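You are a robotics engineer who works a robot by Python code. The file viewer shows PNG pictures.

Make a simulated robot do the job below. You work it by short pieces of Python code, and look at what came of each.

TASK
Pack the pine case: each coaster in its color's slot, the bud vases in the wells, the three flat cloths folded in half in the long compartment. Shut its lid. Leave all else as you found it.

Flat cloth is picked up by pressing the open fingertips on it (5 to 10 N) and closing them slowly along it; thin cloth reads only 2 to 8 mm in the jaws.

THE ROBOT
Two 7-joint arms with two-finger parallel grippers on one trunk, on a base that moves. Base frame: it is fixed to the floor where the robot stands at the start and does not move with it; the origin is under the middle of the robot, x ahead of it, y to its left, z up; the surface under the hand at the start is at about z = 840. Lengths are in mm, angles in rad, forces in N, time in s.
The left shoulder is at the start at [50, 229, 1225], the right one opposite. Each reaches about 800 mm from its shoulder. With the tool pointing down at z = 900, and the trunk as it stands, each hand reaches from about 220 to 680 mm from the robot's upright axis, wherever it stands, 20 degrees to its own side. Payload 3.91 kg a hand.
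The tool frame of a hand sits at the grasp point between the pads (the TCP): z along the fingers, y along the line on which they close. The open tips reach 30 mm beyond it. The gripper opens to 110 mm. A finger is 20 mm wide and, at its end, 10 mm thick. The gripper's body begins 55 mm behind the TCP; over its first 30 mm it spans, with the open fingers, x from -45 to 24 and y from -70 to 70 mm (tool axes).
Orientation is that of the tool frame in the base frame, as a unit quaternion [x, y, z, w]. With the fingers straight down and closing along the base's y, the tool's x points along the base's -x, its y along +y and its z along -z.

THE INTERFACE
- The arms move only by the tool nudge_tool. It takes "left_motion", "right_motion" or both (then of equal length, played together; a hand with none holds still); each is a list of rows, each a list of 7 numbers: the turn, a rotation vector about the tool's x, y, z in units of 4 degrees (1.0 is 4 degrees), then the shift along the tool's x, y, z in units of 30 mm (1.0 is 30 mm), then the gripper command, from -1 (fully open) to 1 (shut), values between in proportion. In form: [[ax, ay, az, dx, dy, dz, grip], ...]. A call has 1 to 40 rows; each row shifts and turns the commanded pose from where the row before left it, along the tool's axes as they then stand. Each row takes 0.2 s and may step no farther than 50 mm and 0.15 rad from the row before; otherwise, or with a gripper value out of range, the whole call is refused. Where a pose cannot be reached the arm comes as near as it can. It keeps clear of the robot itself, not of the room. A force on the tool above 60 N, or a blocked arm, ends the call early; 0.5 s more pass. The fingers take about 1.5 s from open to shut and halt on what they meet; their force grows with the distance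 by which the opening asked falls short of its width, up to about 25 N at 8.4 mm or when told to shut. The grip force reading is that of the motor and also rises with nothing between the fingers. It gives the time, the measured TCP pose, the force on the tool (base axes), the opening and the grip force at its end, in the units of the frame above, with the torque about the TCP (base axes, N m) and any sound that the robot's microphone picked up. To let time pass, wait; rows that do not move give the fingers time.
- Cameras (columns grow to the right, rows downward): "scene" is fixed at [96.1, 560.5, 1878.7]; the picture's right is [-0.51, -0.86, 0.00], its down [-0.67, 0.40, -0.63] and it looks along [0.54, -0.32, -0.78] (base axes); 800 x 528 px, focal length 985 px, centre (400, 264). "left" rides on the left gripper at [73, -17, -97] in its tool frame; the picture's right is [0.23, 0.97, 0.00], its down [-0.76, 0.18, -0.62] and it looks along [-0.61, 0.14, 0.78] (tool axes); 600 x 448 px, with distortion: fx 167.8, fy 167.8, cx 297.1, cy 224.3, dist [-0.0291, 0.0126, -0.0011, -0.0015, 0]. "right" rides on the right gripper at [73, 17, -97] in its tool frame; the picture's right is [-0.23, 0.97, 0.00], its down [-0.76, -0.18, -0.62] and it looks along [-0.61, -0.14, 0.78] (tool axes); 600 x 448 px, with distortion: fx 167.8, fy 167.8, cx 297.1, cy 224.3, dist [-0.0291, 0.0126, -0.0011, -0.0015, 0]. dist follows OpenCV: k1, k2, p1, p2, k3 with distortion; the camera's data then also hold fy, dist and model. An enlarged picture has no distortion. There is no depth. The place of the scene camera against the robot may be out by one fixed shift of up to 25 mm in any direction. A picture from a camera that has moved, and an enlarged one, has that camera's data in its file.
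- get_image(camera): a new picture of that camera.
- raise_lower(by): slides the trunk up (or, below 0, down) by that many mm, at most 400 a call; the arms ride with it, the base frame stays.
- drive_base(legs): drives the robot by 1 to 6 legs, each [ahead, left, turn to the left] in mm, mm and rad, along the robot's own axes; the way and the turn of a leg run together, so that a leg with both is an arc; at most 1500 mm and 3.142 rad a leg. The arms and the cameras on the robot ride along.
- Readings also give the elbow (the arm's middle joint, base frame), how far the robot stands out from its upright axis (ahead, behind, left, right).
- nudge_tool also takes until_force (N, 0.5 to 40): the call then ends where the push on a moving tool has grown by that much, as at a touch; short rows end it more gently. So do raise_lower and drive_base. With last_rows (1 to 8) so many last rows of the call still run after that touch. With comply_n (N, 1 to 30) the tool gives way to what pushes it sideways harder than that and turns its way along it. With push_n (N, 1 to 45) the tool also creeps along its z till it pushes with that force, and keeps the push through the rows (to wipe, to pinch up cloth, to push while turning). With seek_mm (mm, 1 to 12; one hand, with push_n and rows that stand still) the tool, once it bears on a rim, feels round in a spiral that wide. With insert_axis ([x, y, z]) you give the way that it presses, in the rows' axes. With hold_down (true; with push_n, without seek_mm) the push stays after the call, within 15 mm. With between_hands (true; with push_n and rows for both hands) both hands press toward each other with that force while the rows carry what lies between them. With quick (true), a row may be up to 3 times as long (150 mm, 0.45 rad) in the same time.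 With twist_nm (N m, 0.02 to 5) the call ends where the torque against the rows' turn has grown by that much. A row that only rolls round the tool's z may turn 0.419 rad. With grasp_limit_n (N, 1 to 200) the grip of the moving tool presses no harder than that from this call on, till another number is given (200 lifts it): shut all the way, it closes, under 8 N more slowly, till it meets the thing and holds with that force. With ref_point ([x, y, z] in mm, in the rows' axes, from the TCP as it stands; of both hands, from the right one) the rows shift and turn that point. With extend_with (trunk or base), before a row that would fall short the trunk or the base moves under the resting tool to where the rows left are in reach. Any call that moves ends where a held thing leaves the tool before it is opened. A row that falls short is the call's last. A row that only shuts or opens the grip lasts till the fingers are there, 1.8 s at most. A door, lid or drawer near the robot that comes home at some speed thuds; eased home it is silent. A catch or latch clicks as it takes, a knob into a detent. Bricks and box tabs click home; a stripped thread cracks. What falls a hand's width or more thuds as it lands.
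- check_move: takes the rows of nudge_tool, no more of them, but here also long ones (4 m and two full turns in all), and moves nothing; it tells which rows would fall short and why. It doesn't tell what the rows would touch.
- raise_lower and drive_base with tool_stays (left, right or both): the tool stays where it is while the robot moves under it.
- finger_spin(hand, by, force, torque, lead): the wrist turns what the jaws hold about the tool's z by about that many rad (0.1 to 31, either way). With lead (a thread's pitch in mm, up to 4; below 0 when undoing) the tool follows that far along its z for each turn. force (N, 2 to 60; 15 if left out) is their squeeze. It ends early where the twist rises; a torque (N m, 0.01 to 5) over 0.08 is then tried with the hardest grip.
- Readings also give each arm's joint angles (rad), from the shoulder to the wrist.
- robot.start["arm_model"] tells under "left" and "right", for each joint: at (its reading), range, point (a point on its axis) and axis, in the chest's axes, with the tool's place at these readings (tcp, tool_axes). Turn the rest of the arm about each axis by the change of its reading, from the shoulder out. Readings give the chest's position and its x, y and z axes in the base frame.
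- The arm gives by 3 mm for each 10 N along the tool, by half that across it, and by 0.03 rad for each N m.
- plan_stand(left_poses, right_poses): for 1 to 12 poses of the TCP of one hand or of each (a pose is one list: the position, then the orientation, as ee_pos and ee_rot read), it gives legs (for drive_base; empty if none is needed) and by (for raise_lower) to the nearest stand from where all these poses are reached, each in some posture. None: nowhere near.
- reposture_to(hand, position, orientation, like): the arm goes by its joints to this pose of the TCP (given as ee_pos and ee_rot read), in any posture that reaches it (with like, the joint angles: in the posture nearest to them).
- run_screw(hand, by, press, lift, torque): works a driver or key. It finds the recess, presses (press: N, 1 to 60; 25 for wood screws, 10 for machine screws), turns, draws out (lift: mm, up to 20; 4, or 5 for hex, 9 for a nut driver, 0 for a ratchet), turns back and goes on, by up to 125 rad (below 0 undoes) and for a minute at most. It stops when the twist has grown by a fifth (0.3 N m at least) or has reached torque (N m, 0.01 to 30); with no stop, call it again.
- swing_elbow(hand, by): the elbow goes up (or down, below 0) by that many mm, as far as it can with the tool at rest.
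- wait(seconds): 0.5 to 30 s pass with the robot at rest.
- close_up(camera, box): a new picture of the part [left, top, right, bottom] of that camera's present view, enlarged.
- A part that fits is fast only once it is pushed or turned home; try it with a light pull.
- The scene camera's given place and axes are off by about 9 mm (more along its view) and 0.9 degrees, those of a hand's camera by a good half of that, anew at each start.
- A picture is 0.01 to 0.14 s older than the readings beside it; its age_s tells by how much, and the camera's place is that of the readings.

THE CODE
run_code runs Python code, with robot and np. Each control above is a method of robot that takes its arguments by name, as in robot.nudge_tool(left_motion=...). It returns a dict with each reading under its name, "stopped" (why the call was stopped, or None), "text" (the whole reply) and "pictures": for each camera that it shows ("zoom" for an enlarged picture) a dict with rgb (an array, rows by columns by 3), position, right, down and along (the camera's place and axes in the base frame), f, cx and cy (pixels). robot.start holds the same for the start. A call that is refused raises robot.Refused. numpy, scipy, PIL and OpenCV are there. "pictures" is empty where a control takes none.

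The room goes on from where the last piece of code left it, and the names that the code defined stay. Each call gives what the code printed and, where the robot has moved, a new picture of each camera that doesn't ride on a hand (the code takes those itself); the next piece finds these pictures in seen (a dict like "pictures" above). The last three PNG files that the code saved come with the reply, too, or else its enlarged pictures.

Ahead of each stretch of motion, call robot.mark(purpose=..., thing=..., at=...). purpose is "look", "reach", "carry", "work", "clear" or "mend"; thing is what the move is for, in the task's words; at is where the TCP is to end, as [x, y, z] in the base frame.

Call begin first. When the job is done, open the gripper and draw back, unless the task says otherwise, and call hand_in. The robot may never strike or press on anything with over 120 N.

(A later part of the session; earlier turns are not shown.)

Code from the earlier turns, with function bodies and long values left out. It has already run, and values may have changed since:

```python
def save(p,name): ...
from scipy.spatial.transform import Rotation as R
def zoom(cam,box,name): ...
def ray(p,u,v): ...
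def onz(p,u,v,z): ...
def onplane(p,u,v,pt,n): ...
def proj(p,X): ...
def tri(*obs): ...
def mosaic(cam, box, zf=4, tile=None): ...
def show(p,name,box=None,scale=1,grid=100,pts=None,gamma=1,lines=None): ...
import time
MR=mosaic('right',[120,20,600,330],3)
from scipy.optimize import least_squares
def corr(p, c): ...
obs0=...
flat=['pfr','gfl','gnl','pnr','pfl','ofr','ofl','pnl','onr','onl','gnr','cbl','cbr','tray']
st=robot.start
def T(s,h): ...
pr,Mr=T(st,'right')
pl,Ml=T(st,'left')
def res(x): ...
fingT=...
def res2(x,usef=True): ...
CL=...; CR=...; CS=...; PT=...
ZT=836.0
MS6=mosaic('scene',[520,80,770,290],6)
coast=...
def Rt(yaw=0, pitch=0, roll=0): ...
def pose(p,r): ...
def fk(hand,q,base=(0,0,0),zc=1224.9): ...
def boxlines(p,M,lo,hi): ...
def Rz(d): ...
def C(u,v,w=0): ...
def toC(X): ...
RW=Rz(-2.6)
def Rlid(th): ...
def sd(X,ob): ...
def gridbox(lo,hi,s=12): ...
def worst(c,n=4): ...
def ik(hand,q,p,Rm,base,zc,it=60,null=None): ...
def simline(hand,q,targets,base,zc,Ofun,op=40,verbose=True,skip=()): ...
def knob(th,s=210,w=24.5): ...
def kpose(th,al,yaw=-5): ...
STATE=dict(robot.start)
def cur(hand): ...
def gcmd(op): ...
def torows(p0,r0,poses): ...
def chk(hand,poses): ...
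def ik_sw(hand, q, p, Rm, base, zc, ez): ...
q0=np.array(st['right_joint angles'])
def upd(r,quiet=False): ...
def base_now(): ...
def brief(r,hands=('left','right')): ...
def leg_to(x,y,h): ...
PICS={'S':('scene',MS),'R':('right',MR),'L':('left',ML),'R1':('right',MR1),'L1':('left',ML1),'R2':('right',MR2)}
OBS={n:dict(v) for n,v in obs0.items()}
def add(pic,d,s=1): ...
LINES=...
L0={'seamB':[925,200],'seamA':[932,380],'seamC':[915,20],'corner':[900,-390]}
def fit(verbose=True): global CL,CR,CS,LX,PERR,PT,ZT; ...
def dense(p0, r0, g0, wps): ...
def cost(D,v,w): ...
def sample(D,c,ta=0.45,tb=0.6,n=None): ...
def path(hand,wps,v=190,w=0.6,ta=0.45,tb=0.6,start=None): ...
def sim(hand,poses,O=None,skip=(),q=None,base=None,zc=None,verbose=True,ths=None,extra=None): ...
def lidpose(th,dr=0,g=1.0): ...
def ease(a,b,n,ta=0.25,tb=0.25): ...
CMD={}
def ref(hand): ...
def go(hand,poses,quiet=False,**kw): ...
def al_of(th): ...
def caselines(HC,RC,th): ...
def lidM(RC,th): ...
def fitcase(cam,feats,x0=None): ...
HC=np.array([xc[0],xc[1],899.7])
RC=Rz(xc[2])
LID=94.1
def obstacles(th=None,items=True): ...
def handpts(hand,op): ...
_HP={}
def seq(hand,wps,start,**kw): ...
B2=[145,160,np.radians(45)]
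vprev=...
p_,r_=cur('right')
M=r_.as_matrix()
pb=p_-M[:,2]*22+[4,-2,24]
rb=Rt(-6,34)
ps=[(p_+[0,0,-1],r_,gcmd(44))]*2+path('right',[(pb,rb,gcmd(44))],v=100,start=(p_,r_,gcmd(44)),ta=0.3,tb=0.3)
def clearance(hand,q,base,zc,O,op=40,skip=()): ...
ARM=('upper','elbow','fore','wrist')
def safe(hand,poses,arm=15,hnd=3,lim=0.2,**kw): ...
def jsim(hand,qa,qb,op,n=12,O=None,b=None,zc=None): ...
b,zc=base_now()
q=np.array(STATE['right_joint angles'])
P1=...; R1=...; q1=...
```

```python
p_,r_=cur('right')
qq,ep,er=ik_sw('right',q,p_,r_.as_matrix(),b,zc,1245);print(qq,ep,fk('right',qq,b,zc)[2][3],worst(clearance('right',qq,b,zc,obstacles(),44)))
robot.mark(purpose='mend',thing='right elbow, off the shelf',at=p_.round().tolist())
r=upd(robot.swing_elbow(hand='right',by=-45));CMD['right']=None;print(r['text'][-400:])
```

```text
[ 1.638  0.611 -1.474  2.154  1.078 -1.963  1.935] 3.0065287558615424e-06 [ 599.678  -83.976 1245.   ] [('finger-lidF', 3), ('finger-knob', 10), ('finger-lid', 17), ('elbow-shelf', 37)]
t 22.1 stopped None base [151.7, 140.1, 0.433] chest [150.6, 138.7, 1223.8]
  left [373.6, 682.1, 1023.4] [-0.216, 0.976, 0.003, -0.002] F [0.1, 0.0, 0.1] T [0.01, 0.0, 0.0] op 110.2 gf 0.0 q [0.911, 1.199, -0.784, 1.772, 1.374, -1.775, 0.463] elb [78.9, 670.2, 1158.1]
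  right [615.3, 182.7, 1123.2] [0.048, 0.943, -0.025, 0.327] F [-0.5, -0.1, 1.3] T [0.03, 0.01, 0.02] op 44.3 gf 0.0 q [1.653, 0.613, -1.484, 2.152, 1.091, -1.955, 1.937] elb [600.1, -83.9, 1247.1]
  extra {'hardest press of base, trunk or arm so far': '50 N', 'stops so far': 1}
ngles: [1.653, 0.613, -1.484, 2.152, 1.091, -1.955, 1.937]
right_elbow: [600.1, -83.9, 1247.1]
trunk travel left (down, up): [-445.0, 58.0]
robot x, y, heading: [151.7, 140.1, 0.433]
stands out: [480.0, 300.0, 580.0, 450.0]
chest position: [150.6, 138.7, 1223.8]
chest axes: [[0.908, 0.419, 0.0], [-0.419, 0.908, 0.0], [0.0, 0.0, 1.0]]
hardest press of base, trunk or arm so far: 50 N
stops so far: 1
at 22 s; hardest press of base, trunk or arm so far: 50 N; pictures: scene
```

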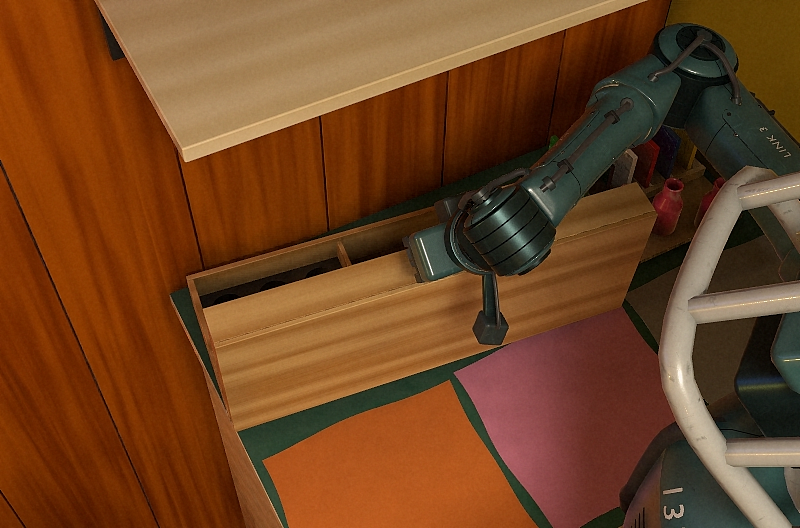

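```python
p_,r_=cur('right');uax=RC[:,0];vax=RC[:,1]
def trace(hand,poses,q=None,base=None,zc=None,O=None,every=1):
    b,z=base_now();b=b if base is None else base;z=z if zc is None else zc
    q=np.array(STATE[hand+'_joint angles']) if q is None else q
    for i,(p,r,g) in enumerate(poses):
        q,ep,er=ik(hand,q,np.array(p),r.as_matrix(),b,z)
        if i%every==0 or i==len(poses)-1: print(i,p.round(),fk(hand,q,b,z)[2][3].round(),q.round(2),worst(clearance(hand,q,b,z,O or obstacles(),(1-g)*55),3))
    return q
P1=np.array([768,75,1072.]);R1=Rt(-8,16)
ps=path('right',[(p_+uax*12+[0,0,8],r_,None,8),(p_+uax*70+[0,0,8],Rt(-7,36),None,30),(P1,R1,gcmd(34))],v=170,ta=0.3)
q=trace('right',ps)
```

```text
0 [ 624.  181. 1129.] [ 599.  -89. 1250.] [ 1.66  0.63 -1.48  2.13  1.09 -1.94  1.9 ] [('finger-lidF', 9), ('finger-knob', 10), ('finger-lid', 27)]
1 [ 652.  177. 1131.] [ 597. -102. 1250.] [ 1.66  0.67 -1.48  2.06  1.08 -1.88  1.81] [('finger-knob', 14), ('finger-lidF', 15), ('elbow-shelf', 33)]
2 [ 681.  168. 1128.] [ 594. -116. 1246.] [ 1.65  0.72 -1.47  1.99  1.08 -1.82  1.72] [('wrist-shelf', 31), ('finger-knob', 34), ('finger-lidF', 36)]
3 [ 703.  150. 1118.] [ 590. -136. 1240.] [ 1.63  0.78 -1.46  1.93  1.11 -1.75  1.63] [('wrist-shelf', 18), ('fore-shelf', 26), ('cam-knob', 37)]
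4 [ 721.  129. 1105.] [ 584. -154. 1234.] [ 1.61  0.84 -1.45  1.87  1.16 -1.7   1.53] [('wrist-shelf', 21), ('cam-knob', 22), ('fore-shelf', 29)]
5 [ 740.  108. 1092.] [ 579. -168. 1229.] [ 1.58  0.89 -1.45  1.79  1.21 -1.65  1.43] [('cam-knob', 20), ('wrist-shelf', 28), ('fore-shelf', 36)]
6 [ 755.   90. 1081.] [ 575. -176. 1225.] [ 1.56  0.92 -1.44  1.72  1.26 -1.62  1.34] [('cam-knob', 32), ('wrist-shelf', 35), ('cam-lidF', 39)]
7 [ 765.   79. 1074.] [ 574. -179. 1222.] [ 1.55  0.93 -1.44  1.66  1.29 -1.6   1.28] [('wrist-shelf', 39), ('cam-lidF', 39), ('cam-knob', 45)]
8 [ 768.   75. 1072.] [ 573. -180. 1221.] [ 1.55  0.93 -1.44  1.64  1.3  -1.6   1.26] [('cam-lidF', 40), ('wrist-shelf', 41), ('fore-shelf', 49)]
at 22 s; hardest press of base, trunk or arm so far: 50 N; pictures: none, as the robot has not moved
```

```python
ps=path('right',[(p_+uax*12+[0,0,8],r_,None,8),(p_+uax*70+[0,0,5],Rt(-7,38),None,30),(P1,R1,gcmd(34))],v=170,ta=0.3)
safe('right',ps)
robot.mark(purpose='reach',thing='green coaster',at=[790,-146,945])
r=go('right',ps)
ST5=dict(STATE)
MR5=mosaic('right',[0,0,600,300],3)
show(corr(MR5,CR),'a.png',scale=0.85,gamma=0.55)
```

```text
sim 9 rows q [ 1.55  0.93 -1.45  1.64  1.3  -1.6   1.26] elb [ 573. -180. 1222.] err 0.0 lim 0.06 [('finger-lidF', 9), ('finger-knob', 10), ('cam-knob', 18), ('wrist-shelf', 24), ('finger-lid', 27)]
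t 24.9 stopped None base [151.7, 140.1, 0.433] chest [150.4, 138.5, 1224.3]
  right [768.7, 74.6, 1072.5] [0.072, 0.987, -0.01, 0.14] F [-0.5, 0.2, 0.4] T [-0.03, -0.04, -0.01] op 34.2 gf 0.1 q [1.642, 0.939, -1.576, 1.642, 1.346, -1.541, 1.279] elb [571.9, -180.9, 1238.9]
  extra {"right joints allow a turn about the tool's z of": [1.745, -4.189], 'hardest press of base, trunk or arm so far': '50 N', 'stops so far': 1}
  off aim [ 0.7 -0.4  0.5] [ 0.   -0.15 -0.34]
at 25 s; hardest press of base, trunk or arm so far: 50 N; pictures: scene, a.png
```

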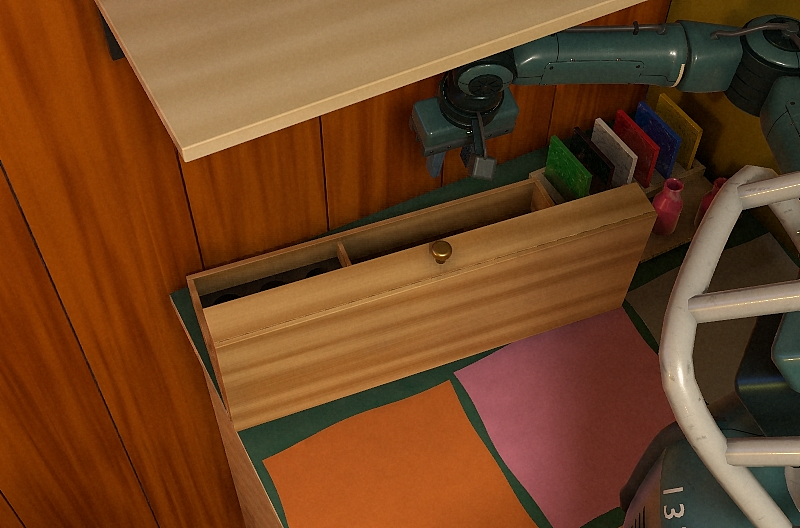

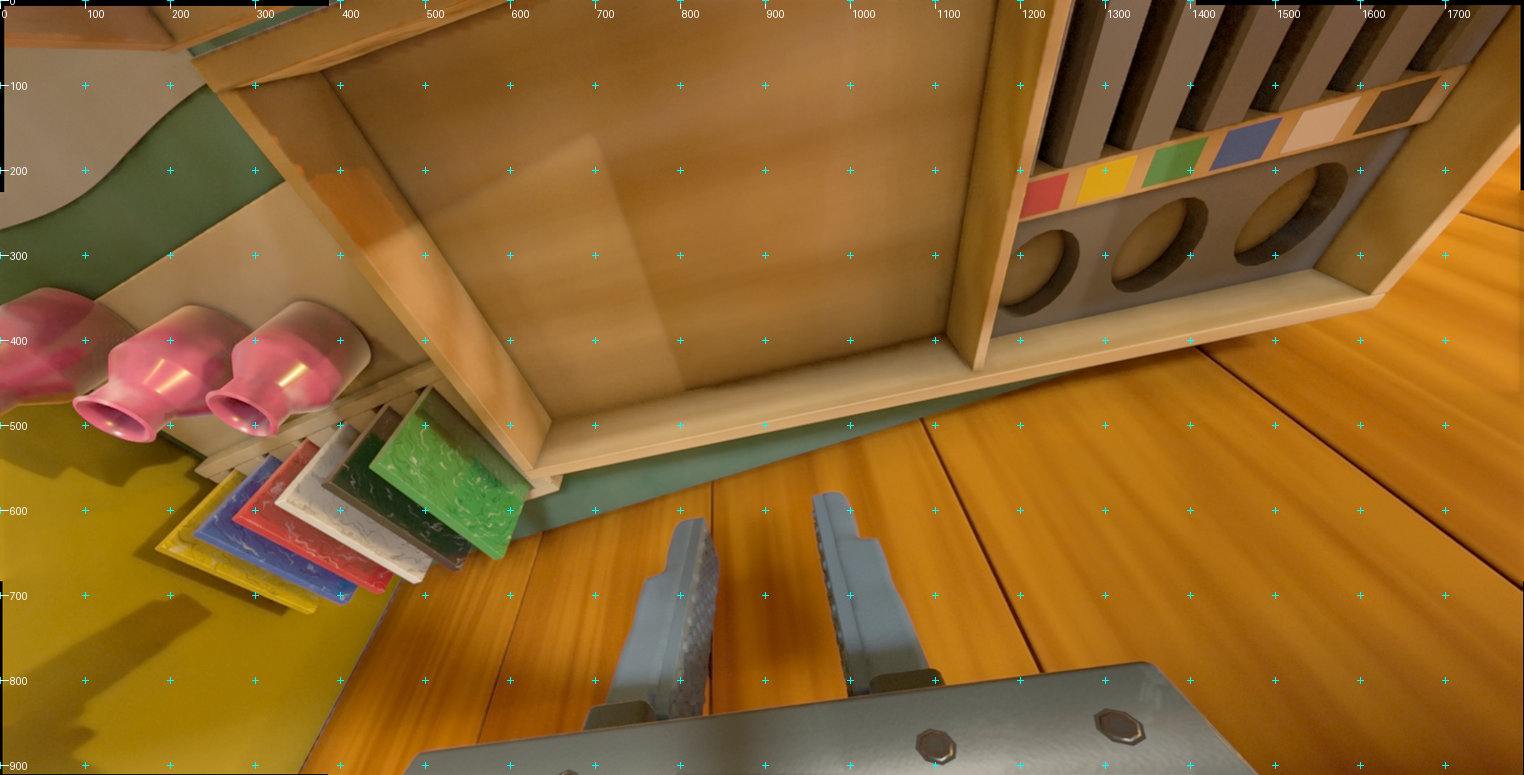

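```python
MR5b=mosaic('right',[380,0,600,140],6);show(MR5b,'a.png',gamma=0.5,scale=1.1)
MR5c=mosaic('right',[20,110,240,250],6);show(MR5c,'b.png',gamma=0.7,scale=1.1)
MS5b=mosaic('scene',[160,90,720,330],3);show(MS5b,'c.png',gamma=0.6,scale=0.9)
```

```text
at 25 s; hardest press of base, trunk or arm so far: 50 N; pictures: a.png, b.png, c.png
```

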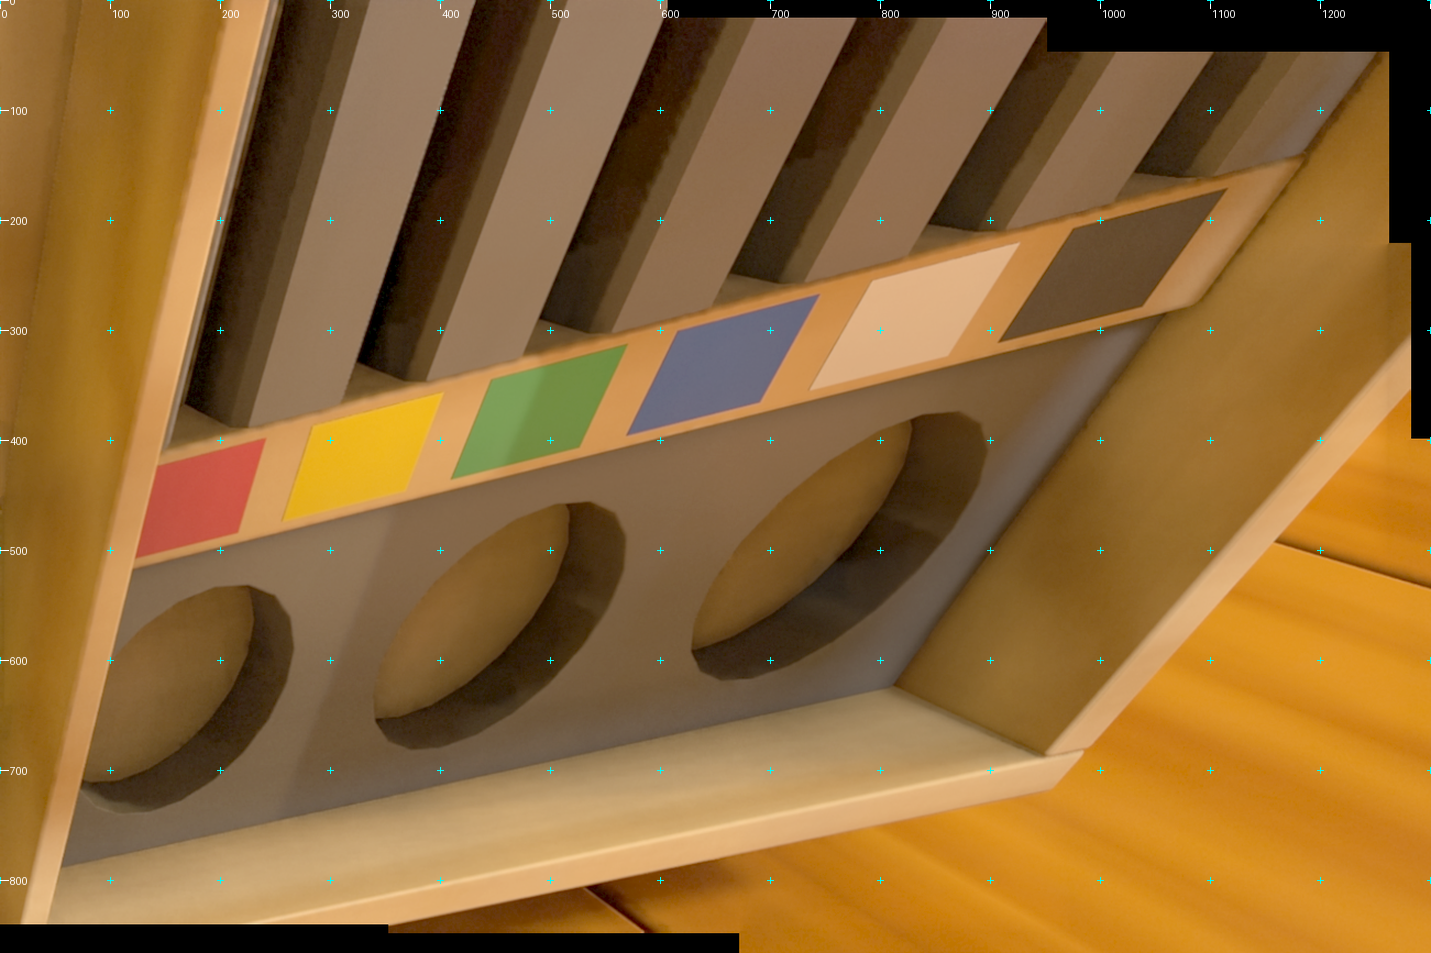

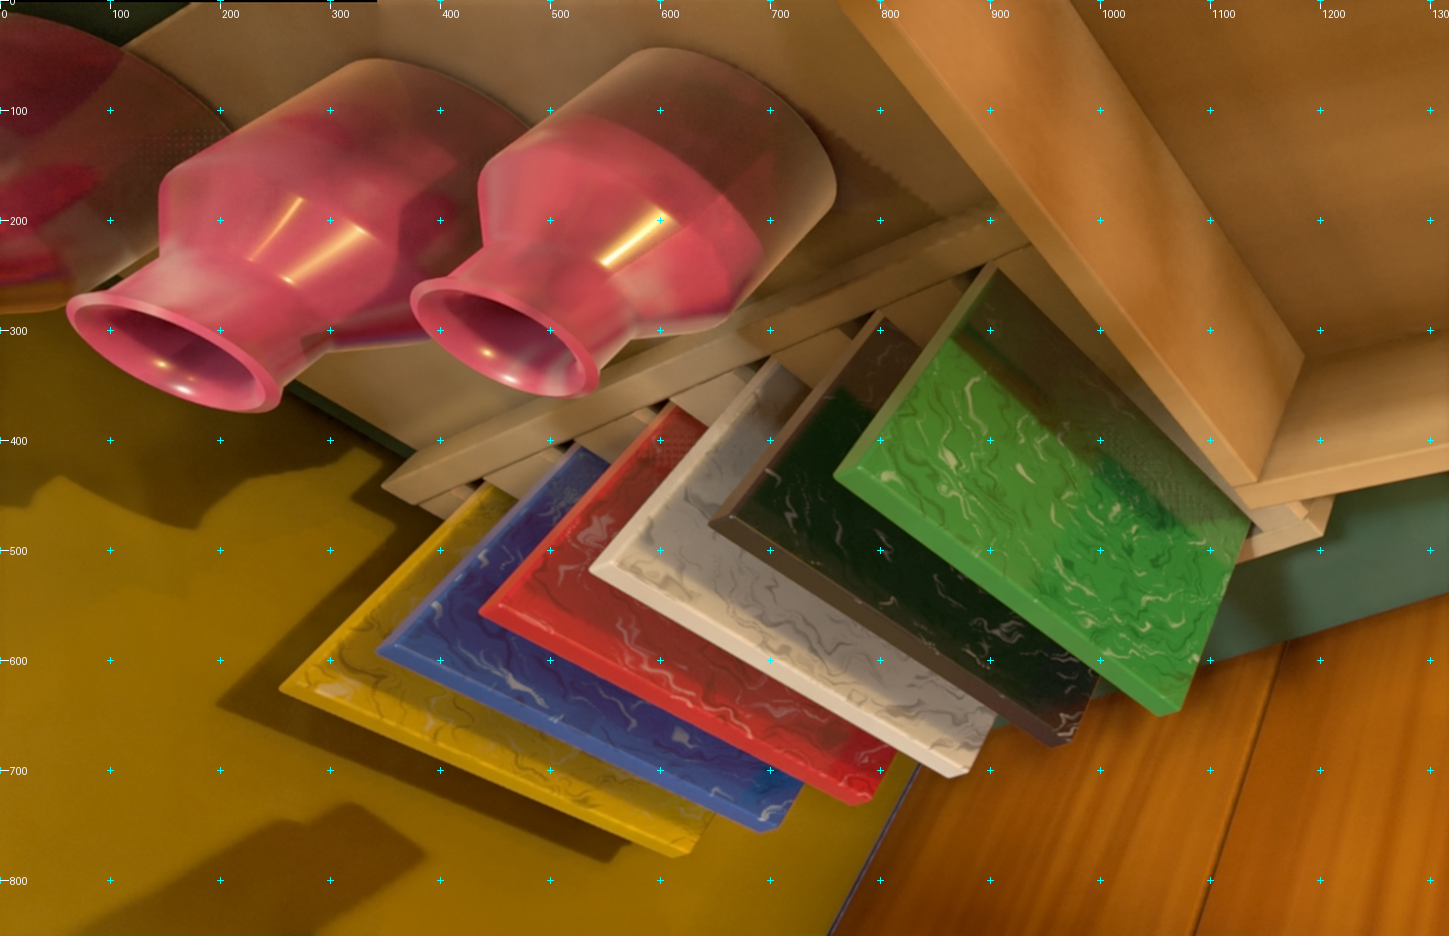

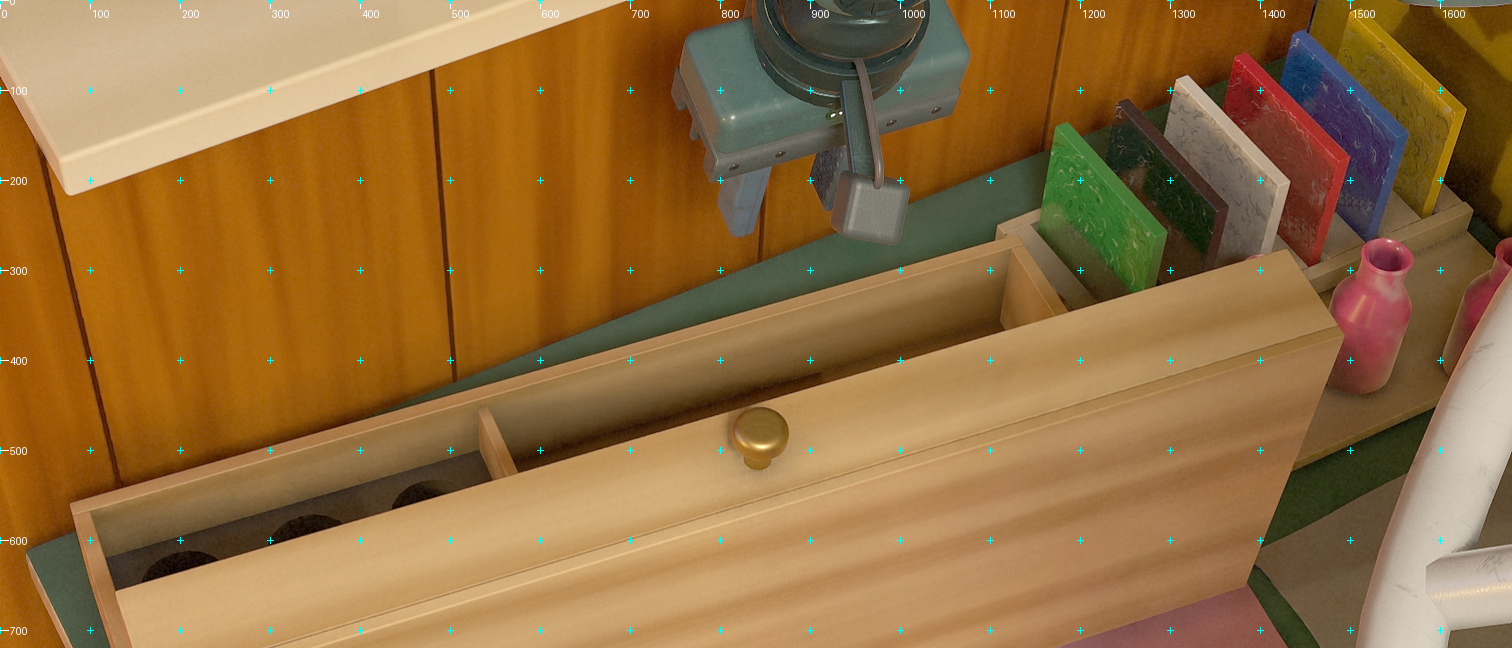

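```python
GROUP={}
def fit(verbose=True,showpts=None):
    global CS,CR,CL,PERR,PT,ZT,LX
    names=list(OBS);gp=lambda k:GROUP.get(k,k);pn=list(dict.fromkeys(gp(k) for k in PICS if PICS[k][0]!='scene'));ln=list(LINES)
    mi={'scene':0,'right':1,'left':2}
    X0=[PT[n] if n in PT else tri(*[(PICS[k][1],*uv) for k,uv in OBS[n].items()])[0] for n in names]
    def cams_(x):
        return {k:corr(p,x[6*mi[c]:6*mi[c]+6]+(x[21+6*pn.index(gp(k)):27+6*pn.index(gp(k))] if c!='scene' else 0)) for k,(c,p) in PICS.items()}
    o=21+6*len(pn);o2=o+3*len(names)
    per={k:([i for i,n in enumerate(names) if k in OBS[n]],np.array([OBS[n][k] for n in names if k in OBS[n]])) for k in PICS}
    def rs(x,rep=False):
        cs=cams_(x);X=x[o:o2].reshape(-1,3);r=[]
        for k,(idx,uv) in per.items():
            if not idx: continue
            e=proj(cs[k],X[idx])-uv;sg=(2 if PICS[k][0]=='scene' else max(1.5,PICS[k][1]['f']/450));r+=list(e.ravel()/sg)
            if rep:
                for i,ee in zip(idx,e):
                    if np.abs(ee).max()>2.5*sg: print('  res',names[i],k,ee.round(1))
        for n,Xi in zip(names,X):
            if n in flat: r.append((Xi[2]-x[18]-(1.5 if n[0] in 'pgo' else 0))/0.7)
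        for n,xy in zip(ln,x[o2:].reshape(-1,2)):
            for k,uvs in LINES[n].items():
                a,b=proj(cs[k],[[*xy,900],[*xy,1000]]);d=(b-a)/np.linalg.norm(b-a)
                for uv in uvs:
                    e=(uv[0]-a[0])*d[1]-(uv[1]-a[1])*d[0];r.append(e/2.5)
                    if rep and abs(e)>5: print('  res',n,k,round(e,1))
        r+=list(x[0:3]/14)+list(x[3:6]/0.01)
        for i in(1,2): r+=list(x[6*i:6*i+3]/3.5)+list(x[6*i+3:6*i+6]/0.007)
        for i in range(len(pn)): r+=list(x[21+6*i:24+6*i]/2.2)+list(x[24+6*i:27+6*i]/0.005)
        r+=[(x[18]-840)/5,x[19]/2,x[20]/3]
        for k,Xf,uv in fingT:
            Xf=np.array(Xf,float);Xf[2]+=x[20];Xf[1]+=np.sign(Xf[1])*x[19]
            r+=list((proj(corr(PICS[k][1],x[6:12] if k=='R' else x[12:18]),(pr+Mr@Xf) if k=='R' else (pl+Ml@Xf))[0]-uv)/3)
        return np.array(r)
    x0=np.r_[CS,CR,CL,ZT,0,0,np.ravel([PERR.get(k,np.zeros(6)) for k in pn]),np.ravel(X0),np.ravel([LX.get(n,L0.get(n)) for n in ln])]
    s=least_squares(rs,x0,x_scale='jac',loss='soft_l1',f_scale=2,max_nfev=20);x=s.x;rs(x,True)
    CS,CR,CL,ZT=x[0:6],x[6:12],x[12:18],x[18];PERR={k:x[21+6*i:27+6*i] for i,k in enumerate(pn)}
    PT={n:X for n,X in zip(names,x[o:o2].reshape(-1,3))};LX=dict(zip(ln,x[o2:].reshape(-1,2)))
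    print('cost',s.cost,'ZT',ZT,'finger',x[19:21]);print(CS,CR,CL,sep='\n')
    if verbose:
        for k in pn:
            p=PICS[k][1];A=np.stack([p['right'],p['down'],p['along']],1);print(k,'world shift',A@PERR[k][:3],A@PERR[k][3:])
        print({n:PT[n].round(1).tolist() for n in (showpts or names)});print(LX)
    return cams_(x)
PICS.update(S6=('scene',MS6),S5=('scene',MS5b),R5=('right',MR5),R5b=('right',MR5b),R5c=('right',MR5c));GROUP.update(R5b='R5',R5c='R5')
del OBS['ctr']
add('S5',dict(n_ofl=(70,504),n_ofr=(1016,236),n_ifr=(1005,249),n_ifl=(92,512),n_dl=(478,410),n_dr=(488,407),n_ins=(107,558),rackfl=(997,226)),0.9)
add('R5',dict(n_dr=(974,371),n_dl=(985,369)),0.85)
add('R5b',dict(n_ifl=(1046,755),n_ofl=(1053,789),n_ins=(894,684)),1.1)
add('R5c',dict(n_ofr=(1250,508),n_ifr=(1257,481),rackfl=(1322,536),racknr=(381,485),v1=(505,337),v2=(174,352)),1.1)
add('S6',dict(racknr=(1116,525),v1=(657,667),v2=(923,630),tray=(526,1191)))
for n,(a,b_) in dict(green=((833,476),(1162,717)),black=((708,523),(1055,748)),white=((589,570),(951,779)),red=((478,612),(855,806)),blue=((375,651),(762,833)),yellow=((278,689),(679,858))).items():
    add('R5c',{n+'N':a,n+'F':b_},1.1);add('S6',{n+'N':coast[n][2],n+'F':coast[n][1]})
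LINES['corner']['R5c']=[(920/1.1,765/1.1),(827/1.1,935/1.1)]
LINES['seamB']['R5']=[(921/.85,420/.85),(1043/.85,671/.85)];LINES['seamA']['R5']=[(1197/.85,348/.85),(1522/.85,591/.85)]
LINES['seamC']['R5']=[(712/.85,482/.85),(710/.85,714/.85)]
t0=time.time();CAM=fit(showpts=[n for n in OBS if n not in obs0]);print(time.time()-t0)
```

```text
res ctfr S [ 6.8 -0.3]
  res hr2 S [5.9 1.9]
  res gnl R [0.6 4.2]
  res pnr R [1.1 4.2]
  res hr1 L [-4.3  0.6]
  res v1 S6 [-0.2 -6.3]
  res greenF S6 [-6.3  5.4]
  res blackN S6 [-6.2 -2.2]
  res whiteN S6 [-5.5 -1.6]
  res n_ofr S5 [-3.2 -7.4]
  res n_ifr S5 [ -0.7 -10.3]
  res rackfl S5 [-4.3 -6.3]
  res n_ofl R5b [-11.3   0.3]
  res greenN R5c [-1.3 -6.4]
  res greenF R5c [-6.   9.7]
  res blackF R5c [-3.9  7.4]
  res whiteF R5c [-1.3  5.8]
  res seamC S 10.1
  res seamC R5 -17.4
  res seamC R5 -23.1
  res corner S 6.6
  res corner S 5.4
  res corner R5c -15.9
  res corner R5c -19.7
cost 221.65067071984777 ZT 838.2177969445185 finger [ 0.31  -1.049]
[  1.795  -0.607 -10.592  -0.      0.008  -0.013]
[-2.985 -4.762  2.638  0.003 -0.002 -0.009]
[-3.452 -2.613 -8.285 -0.003 -0.006 -0.013]
R world shift [ 3.347  3.22  -0.502] [ 0.003 -0.005  0.003]
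L world shift [-0.067 -0.287  1.718] [-0.    -0.003  0.005]
R1 world shift [ 3.569  3.507 -1.427] [0.006 0.002 0.004]
L1 world shift [0.977 0.178 0.938] [-0.002 -0.003  0.002]
R2 world shift [ 0.805  0.77  -4.442] [-0.004  0.003  0.001]
R5 world shift [-4.078 -2.035  0.964] [-0.01   0.001 -0.001]
{'ctfl': [900.6, 396.5, 949.8], 'n_ofl': [893.1, 393.0, 895.7], 'n_ofr': [774.7, -58.1, 959.0], 'n_ifr': [766.4, -46.2, 965.3], 'n_ifl': [882.6, 386.6, 897.5], 'n_dl': [855.2, 195.9, 887.8], 'n_dr': [855.5, 190.1, 886.2], 'n_ins': [881.8, 384.9, 860.5], 'rackfl': [797.9, -65.1, 941.0], 'racknr': [721.7, -329.5, 885.0], 'v1': [697.3, -154.9, 951.2], 'v2': [677.9, -214.1, 949.3], 'greenN': [735.5, -120.6, 962.2], 'greenF': [806.2, -108.4, 979.0], 'blackN': [735.1, -157.6, 960.9], 'blackF': [813.4, -154.0, 968.8], 'whiteN': [734.8, -195.7, 959.4], 'whiteF': [815.7, -194.3, 964.7], 'redN': [734.5, -235.2, 957.4], 'redF': [817.4, -234.7, 960.8], 'blueN': [734.0, -273.8, 956.0], 'blueF': [817.8, -273.8, 958.9], 'yellowN': [733.3, -311.8, 955.5], 'yellowF': [819.1, -314.3, 955.9]}
{'seamB': array([929.679, 173.786]), 'seamA': array([931.812, 360.287]), 'seamC': array([894.829,   4.909]), 'corner': array([ 897.005, -372.334])}
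3.2715022563934326
at 25 s; hardest press of base, trunk or arm so far: 50 N; pictures: none, as the robot has not moved
```

```python
CS=np.array([3.911,-0.65,-21.152,0.0,0.0101,-0.004]);CR=np.array([-2.935,-4.642,3.343,0.006,-0.001,-0.005]);CL=np.array([-3.296,-2.723,-8.645,-0.003,-0.007,-0.010])
newn=[n for n in OBS if n not in obs0 and n!='ctfl'];OBS5={n:OBS.pop(n) for n in newn}
for n in('corner','seamA','seamB','seamC'):
    for k in('R5','R5c'): LINES[n].pop(k,None)
for k in('R5','R5b','R5c'): PICS.pop(k)
PERR={};PT={k:v for k,v in PT.items() if k in OBS};OBS['tray'].pop('S6')
CAM=fit(verbose=False);CAM=fit(verbose=False)
c6=corr(MS6,CS);c5=corr(MS5b,CS)
zz={'n_ofl':899.7,'n_ofr':899.7,'n_ifr':899.7,'n_ifl':899.7,'n_dl':899.7,'n_dr':899.7,'n_ins':861,'rackfl':863,'racknr':863,'v1':930,'v2':930}
Wp={}
for n,o in OBS5.items():
    k='S5' if 'S5' in o else 'S6';Wp[n]=onz(c5 if k=='S5' else c6,*o[k],zz.get(n,935))
    if n.startswith('n_'): print(n,toC(Wp[n]))
pics={'R5':MR5,'R5b':MR5b,'R5c':MR5c}
def pnp(obs,c0,prior=(4,0.012),rep=True):
    def f(x):
        return np.concatenate([(proj(corr(p,c0+x),X)[0]-uv)/(p['f']/450) for p,X,uv in obs]+[x[:3]/prior[0],x[3:]/prior[1]])
    s=least_squares(f,np.zeros(6),loss='soft_l1',f_scale=2,x_scale=[1,1,1,.003,.003,.003]);p=obs[0][0];A=np.stack([p['right'],p['down'],p['along']],1)
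    if rep: print('world shift',A@s.x[:3],'rot',A@s.x[3:],'rms',np.sqrt(np.mean(s.fun[:-6]**2)).round(2))
    return s.x,s.fun[:-6].reshape(-1,2)
ob=[(pics[k],Wp[n],o[k]) for n,o in OBS5.items() for k in o if k in pics]
x,res_=pnp(ob,CR)
for (n,k),e in zip([(n,k) for n,o in OBS5.items() for k in o if k in pics],res_): print(n,k,Wp[n].round(1),e.round(1))
```

```text
cost 28.668356632739865 ZT 839.8514819509278 finger [ 0.893 -0.774]
[  6.882   1.068 -20.905   0.001   0.008  -0.005]
[-3.087 -4.732  1.871  0.004  0.    -0.005]
[ -3.556  -2.563 -10.36   -0.003  -0.006  -0.011]
cost 28.66835663324825 ZT 839.8514158546649 finger [ 0.892 -0.774]
[  6.882   1.067 -20.905   0.001   0.008  -0.005]
[-3.087 -4.732  1.871  0.004  0.    -0.005]
[ -3.556  -2.563 -10.36   -0.003  -0.006  -0.011]
n_ofl [189.369 250.122   0.   ]
n_ofr [ 190.208 -249.876    0.   ]
n_ifr [ 183.796 -240.414    0.   ]
n_ifl [180.938 241.507  -0.   ]
n_dl [176.468  49.792   0.   ]
n_dr [176.567  44.58    0.   ]
n_ins [182.401 239.763 -38.7  ]
world shift [ 1.217  0.169 -3.163] rot [-0.009  0.007 -0.003] rms 2.08
n_ofl R5b [891.7 390.7 899.7] [1.  0.1]
n_ofr R5c [ 810.  -102.6  899.7] [-0.2  0. ]
n_ifr R5c [805.2 -92.2 899.7] [4.2 0.8]
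n_ifl R5b [882.  383.6 899.7] [-0.1 -0.1]
n_dl R5 [845.9 195.2 899.7] [ 4.1 -3.1]
n_dr R5 [845.2 190.1 899.7] [ 5.7 -3. ]
n_ins R5b [883.1 381.6 861. ] [-7.2  3.1]
rackfl R5c [ 848.2 -122.6  863. ] [-1.  -0.4]
racknr R5c [ 728.2 -355.2  863. ] [-1.2  1.1]
v1 R5c [ 704.  -175.9  930. ] [-0.3  1.7]
v2 R5c [ 682.8 -235.3  930. ] [1.7 1.6]
greenN R5c [ 748.2 -146.5  935. ] [-0.6  0.2]
greenF R5c [ 837.9 -150.4  935. ] [-2.5 -0.5]
blackN R5c [ 746.8 -184.9  935. ] [-0.8  0.9]
blackF R5c [ 836.4 -189.   935. ] [-3.  -0.4]
whiteN R5c [ 745.2 -223.   935. ] [ 0.  -0.2]
whiteF R5c [ 835.2 -227.   935. ] [-1.3 -0.9]
redN R5c [ 743.8 -261.4  935. ] [ 0.9 -0.1]
redF R5c [ 833.5 -265.1  935. ] [-1.3 -0.8]
blueN R5c [ 742.4 -299.7  935. ] [1.3 0.1]
blueF R5c [ 832.  -303.3  935. ] [-0.5 -1. ]
yellowN R5c [ 741.3 -338.2  935. ] [2.6 0. ]
yellowF R5c [ 830.4 -341.8  935. ] [-2.3 -1.1]
at 25 s; hardest press of base, trunk or arm so far: 50 N; pictures: none, as the robot has not moved
```

```python
E5=x.copy();cb=corr(MR5b,CR+E5);ca=corr(MR5,CR+E5);cc=corr(MR5c,CR+E5)
# refit case pose with the scene points
a_=onz(c5,70/.9,504/.9,899.7);b_=onz(c5,1016/.9,236/.9,899.7);d=(a_-b_);print('len',np.linalg.norm(d),'yaw',np.degrees(np.arctan2(d[1],d[0]))-90)
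lw=lambda u,v:toC(onplane(cb,u/1.1,v/1.1,C(0,242,0),RC[:,1]))
print('on left wall',lw(1305,153),lw(1200,302),lw(894,684),lw(1165,312),lw(1046,755),lw(1381,55))
for w in(-38.7,-32):
    pz=lambda u,v:toC(onz(cb,u/1.1,v/1.1,899.7+w)).round(1)[:2]
    print('w',w)
    print(' mouths',[(pz(*a),pz(*b)) for a,b in[((167,446),(252,427)),((341,400),(428,381)),((520,357),(612,333)),((712,306),(805,282)),((908,255),(1005,230)),((1113,202),(1214,177))]])
    print(' top of image',[pz(u,v) for u,v in[(368,0),(473,0),(563,0),(667,0),(762,0),(868,0),(953,0),(1046,20),(1117,52),(1213,52),(1293,52)]])
    print(' labels',[pz(*a) for a in[(362,457),(538,411),(722,364),(914,316),(1113,265)]])
pz=lambda u,v:toC(onz(cb,u/1.1,v/1.1,861)).round(1)[:2]
def circ(P_):
    P_=np.array(P_);A=np.c_[2*P_,np.ones(len(P_))];s=np.linalg.lstsq(A,(P_**2).sum(1),rcond=None)[0];return s[:2].round(1),round(2*np.sqrt(s[2]+s[0]**2+s[1]**2),1)
print(circ([pz(*a) for a in[(112,660),(170,607),(247,585),(286,603),(293,650),(262,728),(200,790),(140,812),(92,797)]]))
print(circ([pz(*a) for a in[(374,715),(400,640),(470,558),(570,503),(617,515),(626,560),(578,650),(490,728),(420,749)]]))
print(circ([pz(*a) for a in[(692,650),(730,568),(820,470),(915,418),(975,420),(987,460),(925,558),(815,652),(735,680)]]))
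pa=lambda u,v,w:toC(onz(ca,u/.85,v/.85,899.7+w)).round(1)
print('floor',toC(onplane(cc,1304/1.1,356/1.1,C(0,-242,0),RC[:,1])),toC(onplane(ca,321/.85,71/.85,C(0,-242,0),RC[:,1])),toC(onplane(ca,946/.85,333/.85,C(182,0,0),RC[:,0])),toC(onplane(ca,974/.85,371/.85,C(182,0,0),RC[:,0])),toC(onplane(ca,985/.85,369/.85,C(182,0,0),RC[:,0])))
print('near right',pa(190,62,0),pa(217,90,0),pa(238,90,0))
```

```text
len 499.99869343697304 yaw -9.404134899989401
on left wall [103.55  242.    -35.284] [120.785 242.    -34.278] [181.23  242.    -38.201] [122.624 242.    -38.768] [181.208 242.     -0.304] [ 93.387 242.    -34.882]
w -38.7
 mouths [(array([104.2,  66.3]), array([104.6,  81.5])), (array([104.1,  96.6]), array([104.6, 111.6])), (array([104.6, 126.8]), array([104.6, 141.8])), (array([104.4, 157.7]), array([104.4, 172.2])), (array([104.4, 188. ]), array([104.4, 202.6])), (array([104.4, 218.4]), array([104.6, 233.1]))]
 top of image [array([55.6, 80.4]), array([58.9, 96.5]), array([ 61.7, 110.4]), array([ 64.9, 126.5]), array([ 67.9, 141.3]), array([ 71.2, 158. ]), array([ 73.9, 171.4]), array([ 79.2, 187.9]), array([ 85.2, 202.6]), array([ 88.4, 218.3]), array([ 91.1, 231.5])]
 labels [array([113.7, 104.3]), array([113.5, 134.5]), array([113.5, 165. ]), array([113.6, 195.7]), array([113.5, 226.1])]
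w -32
 mouths [(array([102.2,  63. ]), array([102.6,  77.8])), (array([102.1,  92.5]), array([102.6, 107.1])), (array([102.6, 122.1]), array([102.6, 136.7])), (array([102.4, 152.2]), array([102.5, 166.4])), (array([102.4, 181.7]), array([102.4, 195.9])), (array([102.5, 211.4]), array([102.6, 225.8]))]
 top of image [array([54.8, 76.7]), array([58. , 92.5]), array([ 60.7, 106. ]), array([ 63.9, 121.8]), array([ 66.8, 136.2]), array([ 70. , 152.4]), array([ 72.7, 165.5]), array([ 77.8, 181.7]), array([ 83.7, 196. ]), array([ 86.8, 211.3]), array([ 89.4, 224.1])]
 labels [array([111.5, 100.1]), array([111.3, 129.6]), array([111.2, 159.3]), array([111.3, 189.3]), array([111.3, 218.9])]
(array([151.4,  83.6]), np.float64(43.4))
(array([151.8, 146.8]), np.float64(42.8))
(array([151.4, 209.4]), np.float64(42.7))
floor [ 181.601 -242.     -53.666] [   8.747 -242.     -55.132] [182.     43.521 -55.393] [182.     44.948  -6.608] [182.     51.103  -6.334]
near right [   1.  -250.1    0. ] [   7.7 -248.7    0. ] [   9.2 -241.7    0. ]
at 25 s; hardest press of base, trunk or arm so far: 50 N; pictures: none, as the robot has not moved
```

```python
YC=-9.42;RC=Rz(YC);HC=(a_+b_)/2-RC@np.array([190,0,0]);print(HC)
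SLOT=dict(red=71.8,yellow=101.8,green=131.8,blue=161.8,white=191.8,black=221.8);US=56
CO={n:np.array([onz(c6,u,v,935) for u,v in c]).mean(0) for n,c in coast.items()};print(CO)
dTrue=np.array([0.6,-0.8,-3.7]);rTrue=np.array([-0.009,0.007,-0.003])
def told(p,r,dp=None,dr=None):
    return np.array(p)-(dTrue if dp is None else dp),R.from_rotvec(-(rTrue if dr is None else dr))*r
pg,rg=told(CO['green']+[0,0,8],Rt(-2.4))
ps=path('right',[(pg+[0,0,55],rg,gcmd(24))],v=190)
q=safe('right',ps)
b,zc=base_now();B2=[145,160,np.radians(45)]
for s in np.linspace(0,1,5):
    bb=np.array(b)+(np.array(B2)-b)*s;q,ep,er=ik('right',q,ps[-1][0],rg.as_matrix(),bb,zc);print(q.round(2),fk('right',q,bb,zc)[2][3].round(),worst(clearance('right',q,bb,zc,obstacles(),24),3))
```

```text
[663.42 175.15 899.7 ]
{'green': array([ 793.211, -144.918,  935.   ]), 'black': array([ 791.788, -183.331,  935.   ]), 'white': array([ 790.402, -221.489,  935.   ]), 'red': array([ 788.911, -259.725,  935.   ]), 'blue': array([ 787.466, -297.821,  935.   ]), 'yellow': array([ 786.009, -336.345,  935.   ])}
sim 9 rows q [ 1.52  1.26 -1.6   1.3   1.58 -1.47  0.51] elb [ 516. -263. 1217.] err 0.0 lim 0.47 [('cam-lidF', 41), ('wrist-shelf', 43), ('elbow-rightwall', 48), ('elbow-shelf', 50), ('fore-shelf', 51)]
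[ 1.52  1.26 -1.6   1.3   1.58 -1.47  0.51] [ 516. -263. 1217.] [('elbow-rightwall', 48), ('upper-rightwall', 58), ('fore-rightwall', 58)]
[ 1.51  1.42 -1.6   1.36  1.59 -1.47  0.5 ] [ 515. -260. 1220.] [('elbow-rightwall', 52), ('upper-rightwall', 62), ('fore-rightwall', 62)]
[ 1.5   1.57 -1.61  1.4   1.59 -1.46  0.47] [ 512. -254. 1222.] [('elbow-rightwall', 58), ('upper-rightwall', 68), ('fore-rightwall', 68)]
[ 1.5   1.72 -1.62  1.43  1.6  -1.45  0.44] [ 509. -244. 1225.] [('elbow-rightwall', 68), ('body-backwall', 70), ('wrist-backwall', 72)]
[ 1.49  1.87 -1.63  1.44  1.62 -1.43  0.39] [ 505. -231. 1229.] [('body-backwall', 70), ('wrist-backwall', 72), ('finger-caseF', 74)]
at 25 s; hardest press of base, trunk or arm so far: 50 N; pictures: scene
```

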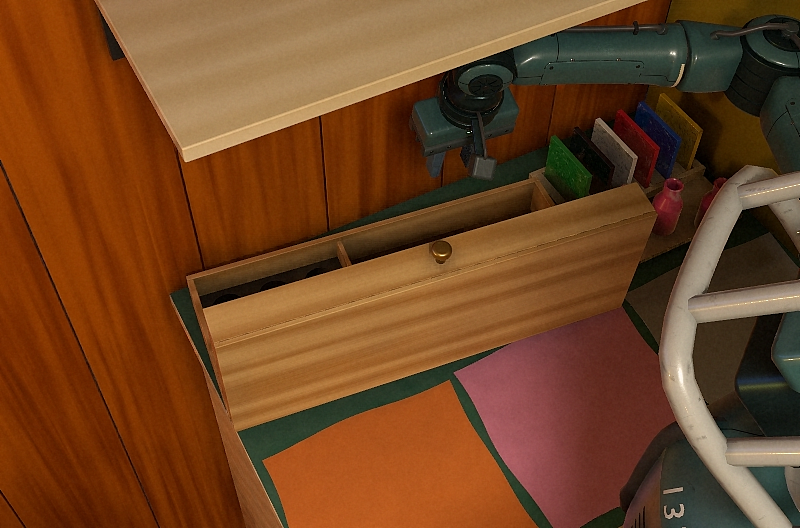

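```python
robot.mark(purpose='reach',thing='green coaster',at=pg.round().tolist())
r=go('right',ps)
if r['stopped'] is None:
    r=upd(robot.drive_base(legs=[leg_to(145,160,np.radians(45))],tool_stays='right'));CMD['right']=None;CMD['left']=None
ST6=dict(STATE)
MR6=mosaic('right',[90,0,510,300],4)
cpts=[onz(c6,u,v,935) for n,c in coast.items() for u,v in c]
show(corr(MR6,CR+E5),'a.png',scale=0.85,gamma=0.6,pts=cpts)
```

```text
t 27.4 stopped None base [151.7, 140.1, 0.433] chest [150.4, 138.7, 1225.4]
  right [792.6, -144.8, 1001.9] [0.021, 1.0, 0.003, 0.003] F [0.0, 0.4, 0.0] T [-0.04, 0.0, 0.0] op 23.8 gf 0.1 q [1.503, 1.26, -1.587, 1.297, 1.576, -1.478, 0.51] elb [516.1, -263.0, 1216.8]
  extra {"right joints allow a turn about the tool's z of": [2.443, -3.491], 'hardest press of base, trunk or arm so far': '50 N', 'stops so far': 1}
  off aim [-0.  -0.7  0.2] [-0.18  0.05 -0.18]
t 30.8 stopped None base [144.2, 158.8, 0.78] chest [144.0, 158.1, 1224.9]
  left [168.3, 745.0, 1023.8] [-0.381, 0.925, 0.003, -0.003] F [0.0, 0.1, 0.1] T [0.0, 0.0, -0.01] op 110.2 gf 0.2 q [0.909, 1.199, -0.784, 1.772, 1.374, -1.773, 0.463] elb [-103.9, 634.2, 1159.0]
  right [791.0, -147.8, 1001.3] [0.023, 1.0, 0.004, 0.005] F [0.1, 0.2, 0.1] T [-0.04, 0.0, 0.01] op 23.8 gf 0.1 q [1.492, 1.866, -1.628, 1.443, 1.614, -1.429, 0.4] elb [502.9, -234.0, 1228.8]
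  extra {'hardest press of base, trunk or arm so far': '50 N', 'stops so far': 1}
at 31 s; hardest press of base, trunk or arm so far: 50 N; pictures: scene, a.png
```

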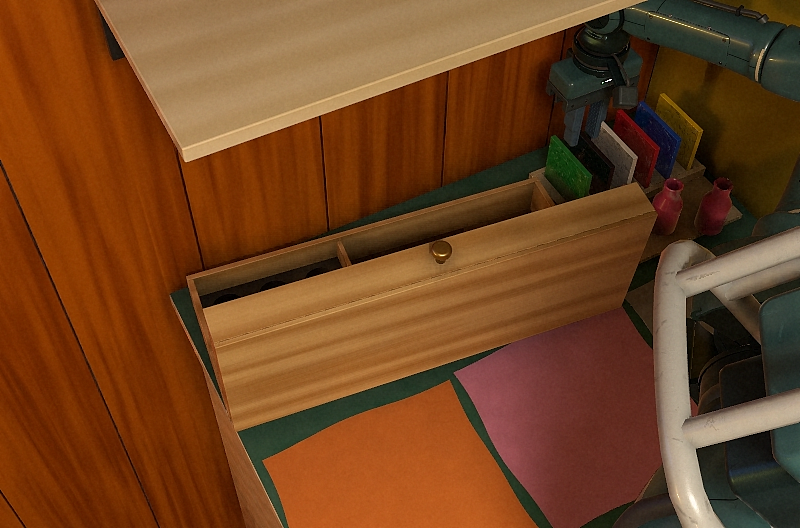

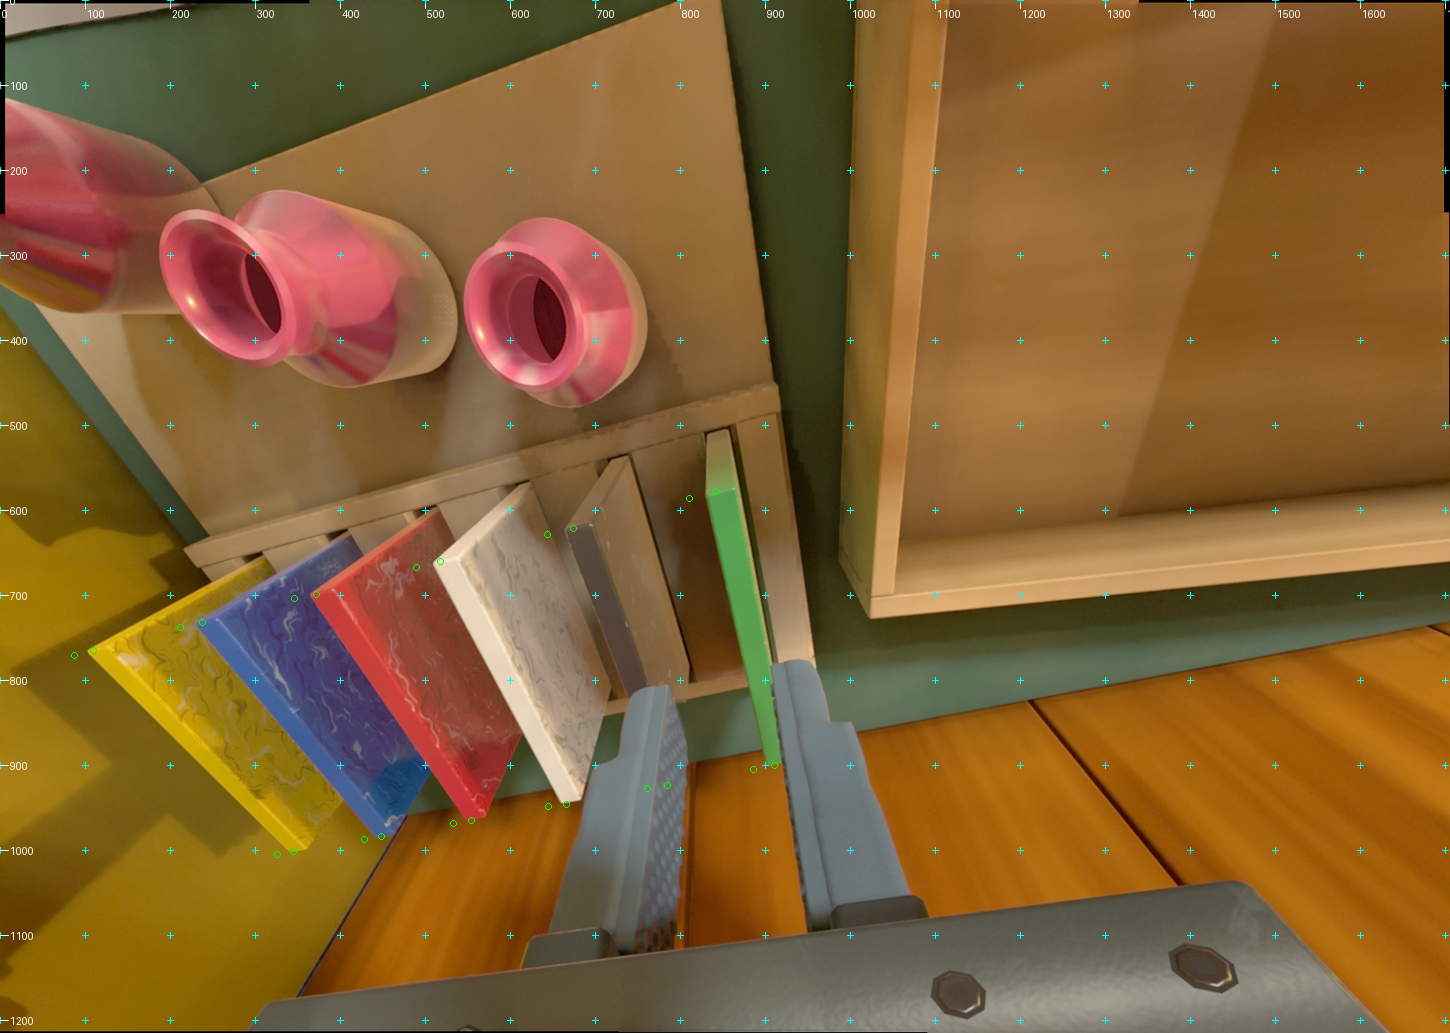

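```python
def toolcam(p,stt,hand,c):
    # camera (corrected by mount error c) expressed in the tool frame
    t,M=T(stt,hand);q=corr(p,c);q.update(position=(q['position']-t)@M,right=q['right']@M,down=q['down']@M,along=q['along']@M);return q
NOM={'right':(np.array([73,17,-97.]),),'left':(np.array([73,-17,-97.]),)}
for p_,s_ in((MR,st),(MR5,ST5),(MR6,ST6)):
    q=toolcam(p_,s_,'right',np.zeros(6));print(q['position'],q['right'],q['down'],q['along'])
h=23.8/2;tc=toolcam(MR6,ST6,'right',CR)
print(proj(tc,[[10,-h,29.2],[-10,-h,29.2],[10,h,29.2]])*.85)
K={n:[onz(c6,u,v,935) for u,v in c] for n,c in coast.items()}
o6=[(K['green'][2],(706,495)),(K['green'][3],(735,488)),(K['black'][2],(565,529)),(K['black'][3],(593,524)),(K['white'][2],(432,564)),(K['white'][3],(458,559)),(K['white'][1],(562,803)),(K['white'][0],(581,800)),
(K['red'][2],(310,595)),(K['red'][1],(468,821)),(K['red'][0],(486,817)),(K['blue'][2],(196,624)),(K['blue'][1],(379,838)),(K['yellow'][2],(88,652)),(K['yellow'][1],(290,853)),(K['yellow'][0],(307,849)),
(C(190,-250,0),(870,619)),(C(182,-242,0),(895,594)),(C(190,-250,-61),(839,557)),(Wp['racknr'],(184,549)),(Wp['v1'],(524,318))]
x,res_=pnp([(MR6,X,np.array(uv)/.85) for X,uv in o6],CR);print(res_.round(1).T)
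def truetool(p,stt,hand,c,e):
    # true tool pose given picture pose error e
    tc=toolcam(p,stt,hand,c);q=corr(p,c+e)
    A=np.stack([tc['right'],tc['down'],tc['along']],1);B=np.stack([q['right'],q['down'],q['along']],1);M=B@A.T
    t=q['position']-M@tc['position'];t0,M0=T(stt,hand)
    return t-t0,R.from_matrix(M@M0.T).as_rotvec()
E6=x;print(truetool(MR6,ST6,'right',CR,E6),truetool(MR5,ST5,'right',CR,E5))
```

```text
[ 72.694  16.846 -97.322] [-0.225  0.974  0.001] [-0.762 -0.176 -0.623] [-0.607 -0.141  0.782]
[ 73.022  16.432 -96.608] [-0.225  0.974  0.001] [-0.761 -0.175 -0.624] [-0.608 -0.141  0.781]
[ 72.937  16.216 -97.09 ] [-0.225  0.974 -0.   ] [-0.762 -0.176 -0.624] [-0.608 -0.14   0.782]
[[670.754 685.042]
 [690.758 749.544]
 [767.247 665.794]]
world shift [-0.728 -4.941 -1.122] rot [-0.003  0.004 -0.   ] rms 1.38
[[ 0.4 -1.7  0.1 -1.7  1.7 -0.1 -1.  -1.5  1.2 -1.3 -2.   0.4 -2.2  1.3 -0.2 -0.9  2.5  2.5  2.4 -2.6  1.5]
 [-0.6 -0.2  1.3  0.7 -0.3 -0.9 -0.1 -0.1  0.3 -0.9 -0.1  0.8 -1.1  1.4 -0.6  0.4 -3.1 -2.4  0.7  0.5  1.6]]
(array([-1.127, -5.221, -1.4  ]), array([-0.003,  0.004, -0.   ])) (array([ 0.652, -0.708, -3.59 ]), array([-0.009,  0.007, -0.003]))
at 31 s; hardest press of base, trunk or arm so far: 50 N; pictures: none, as the robot has not moved
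```

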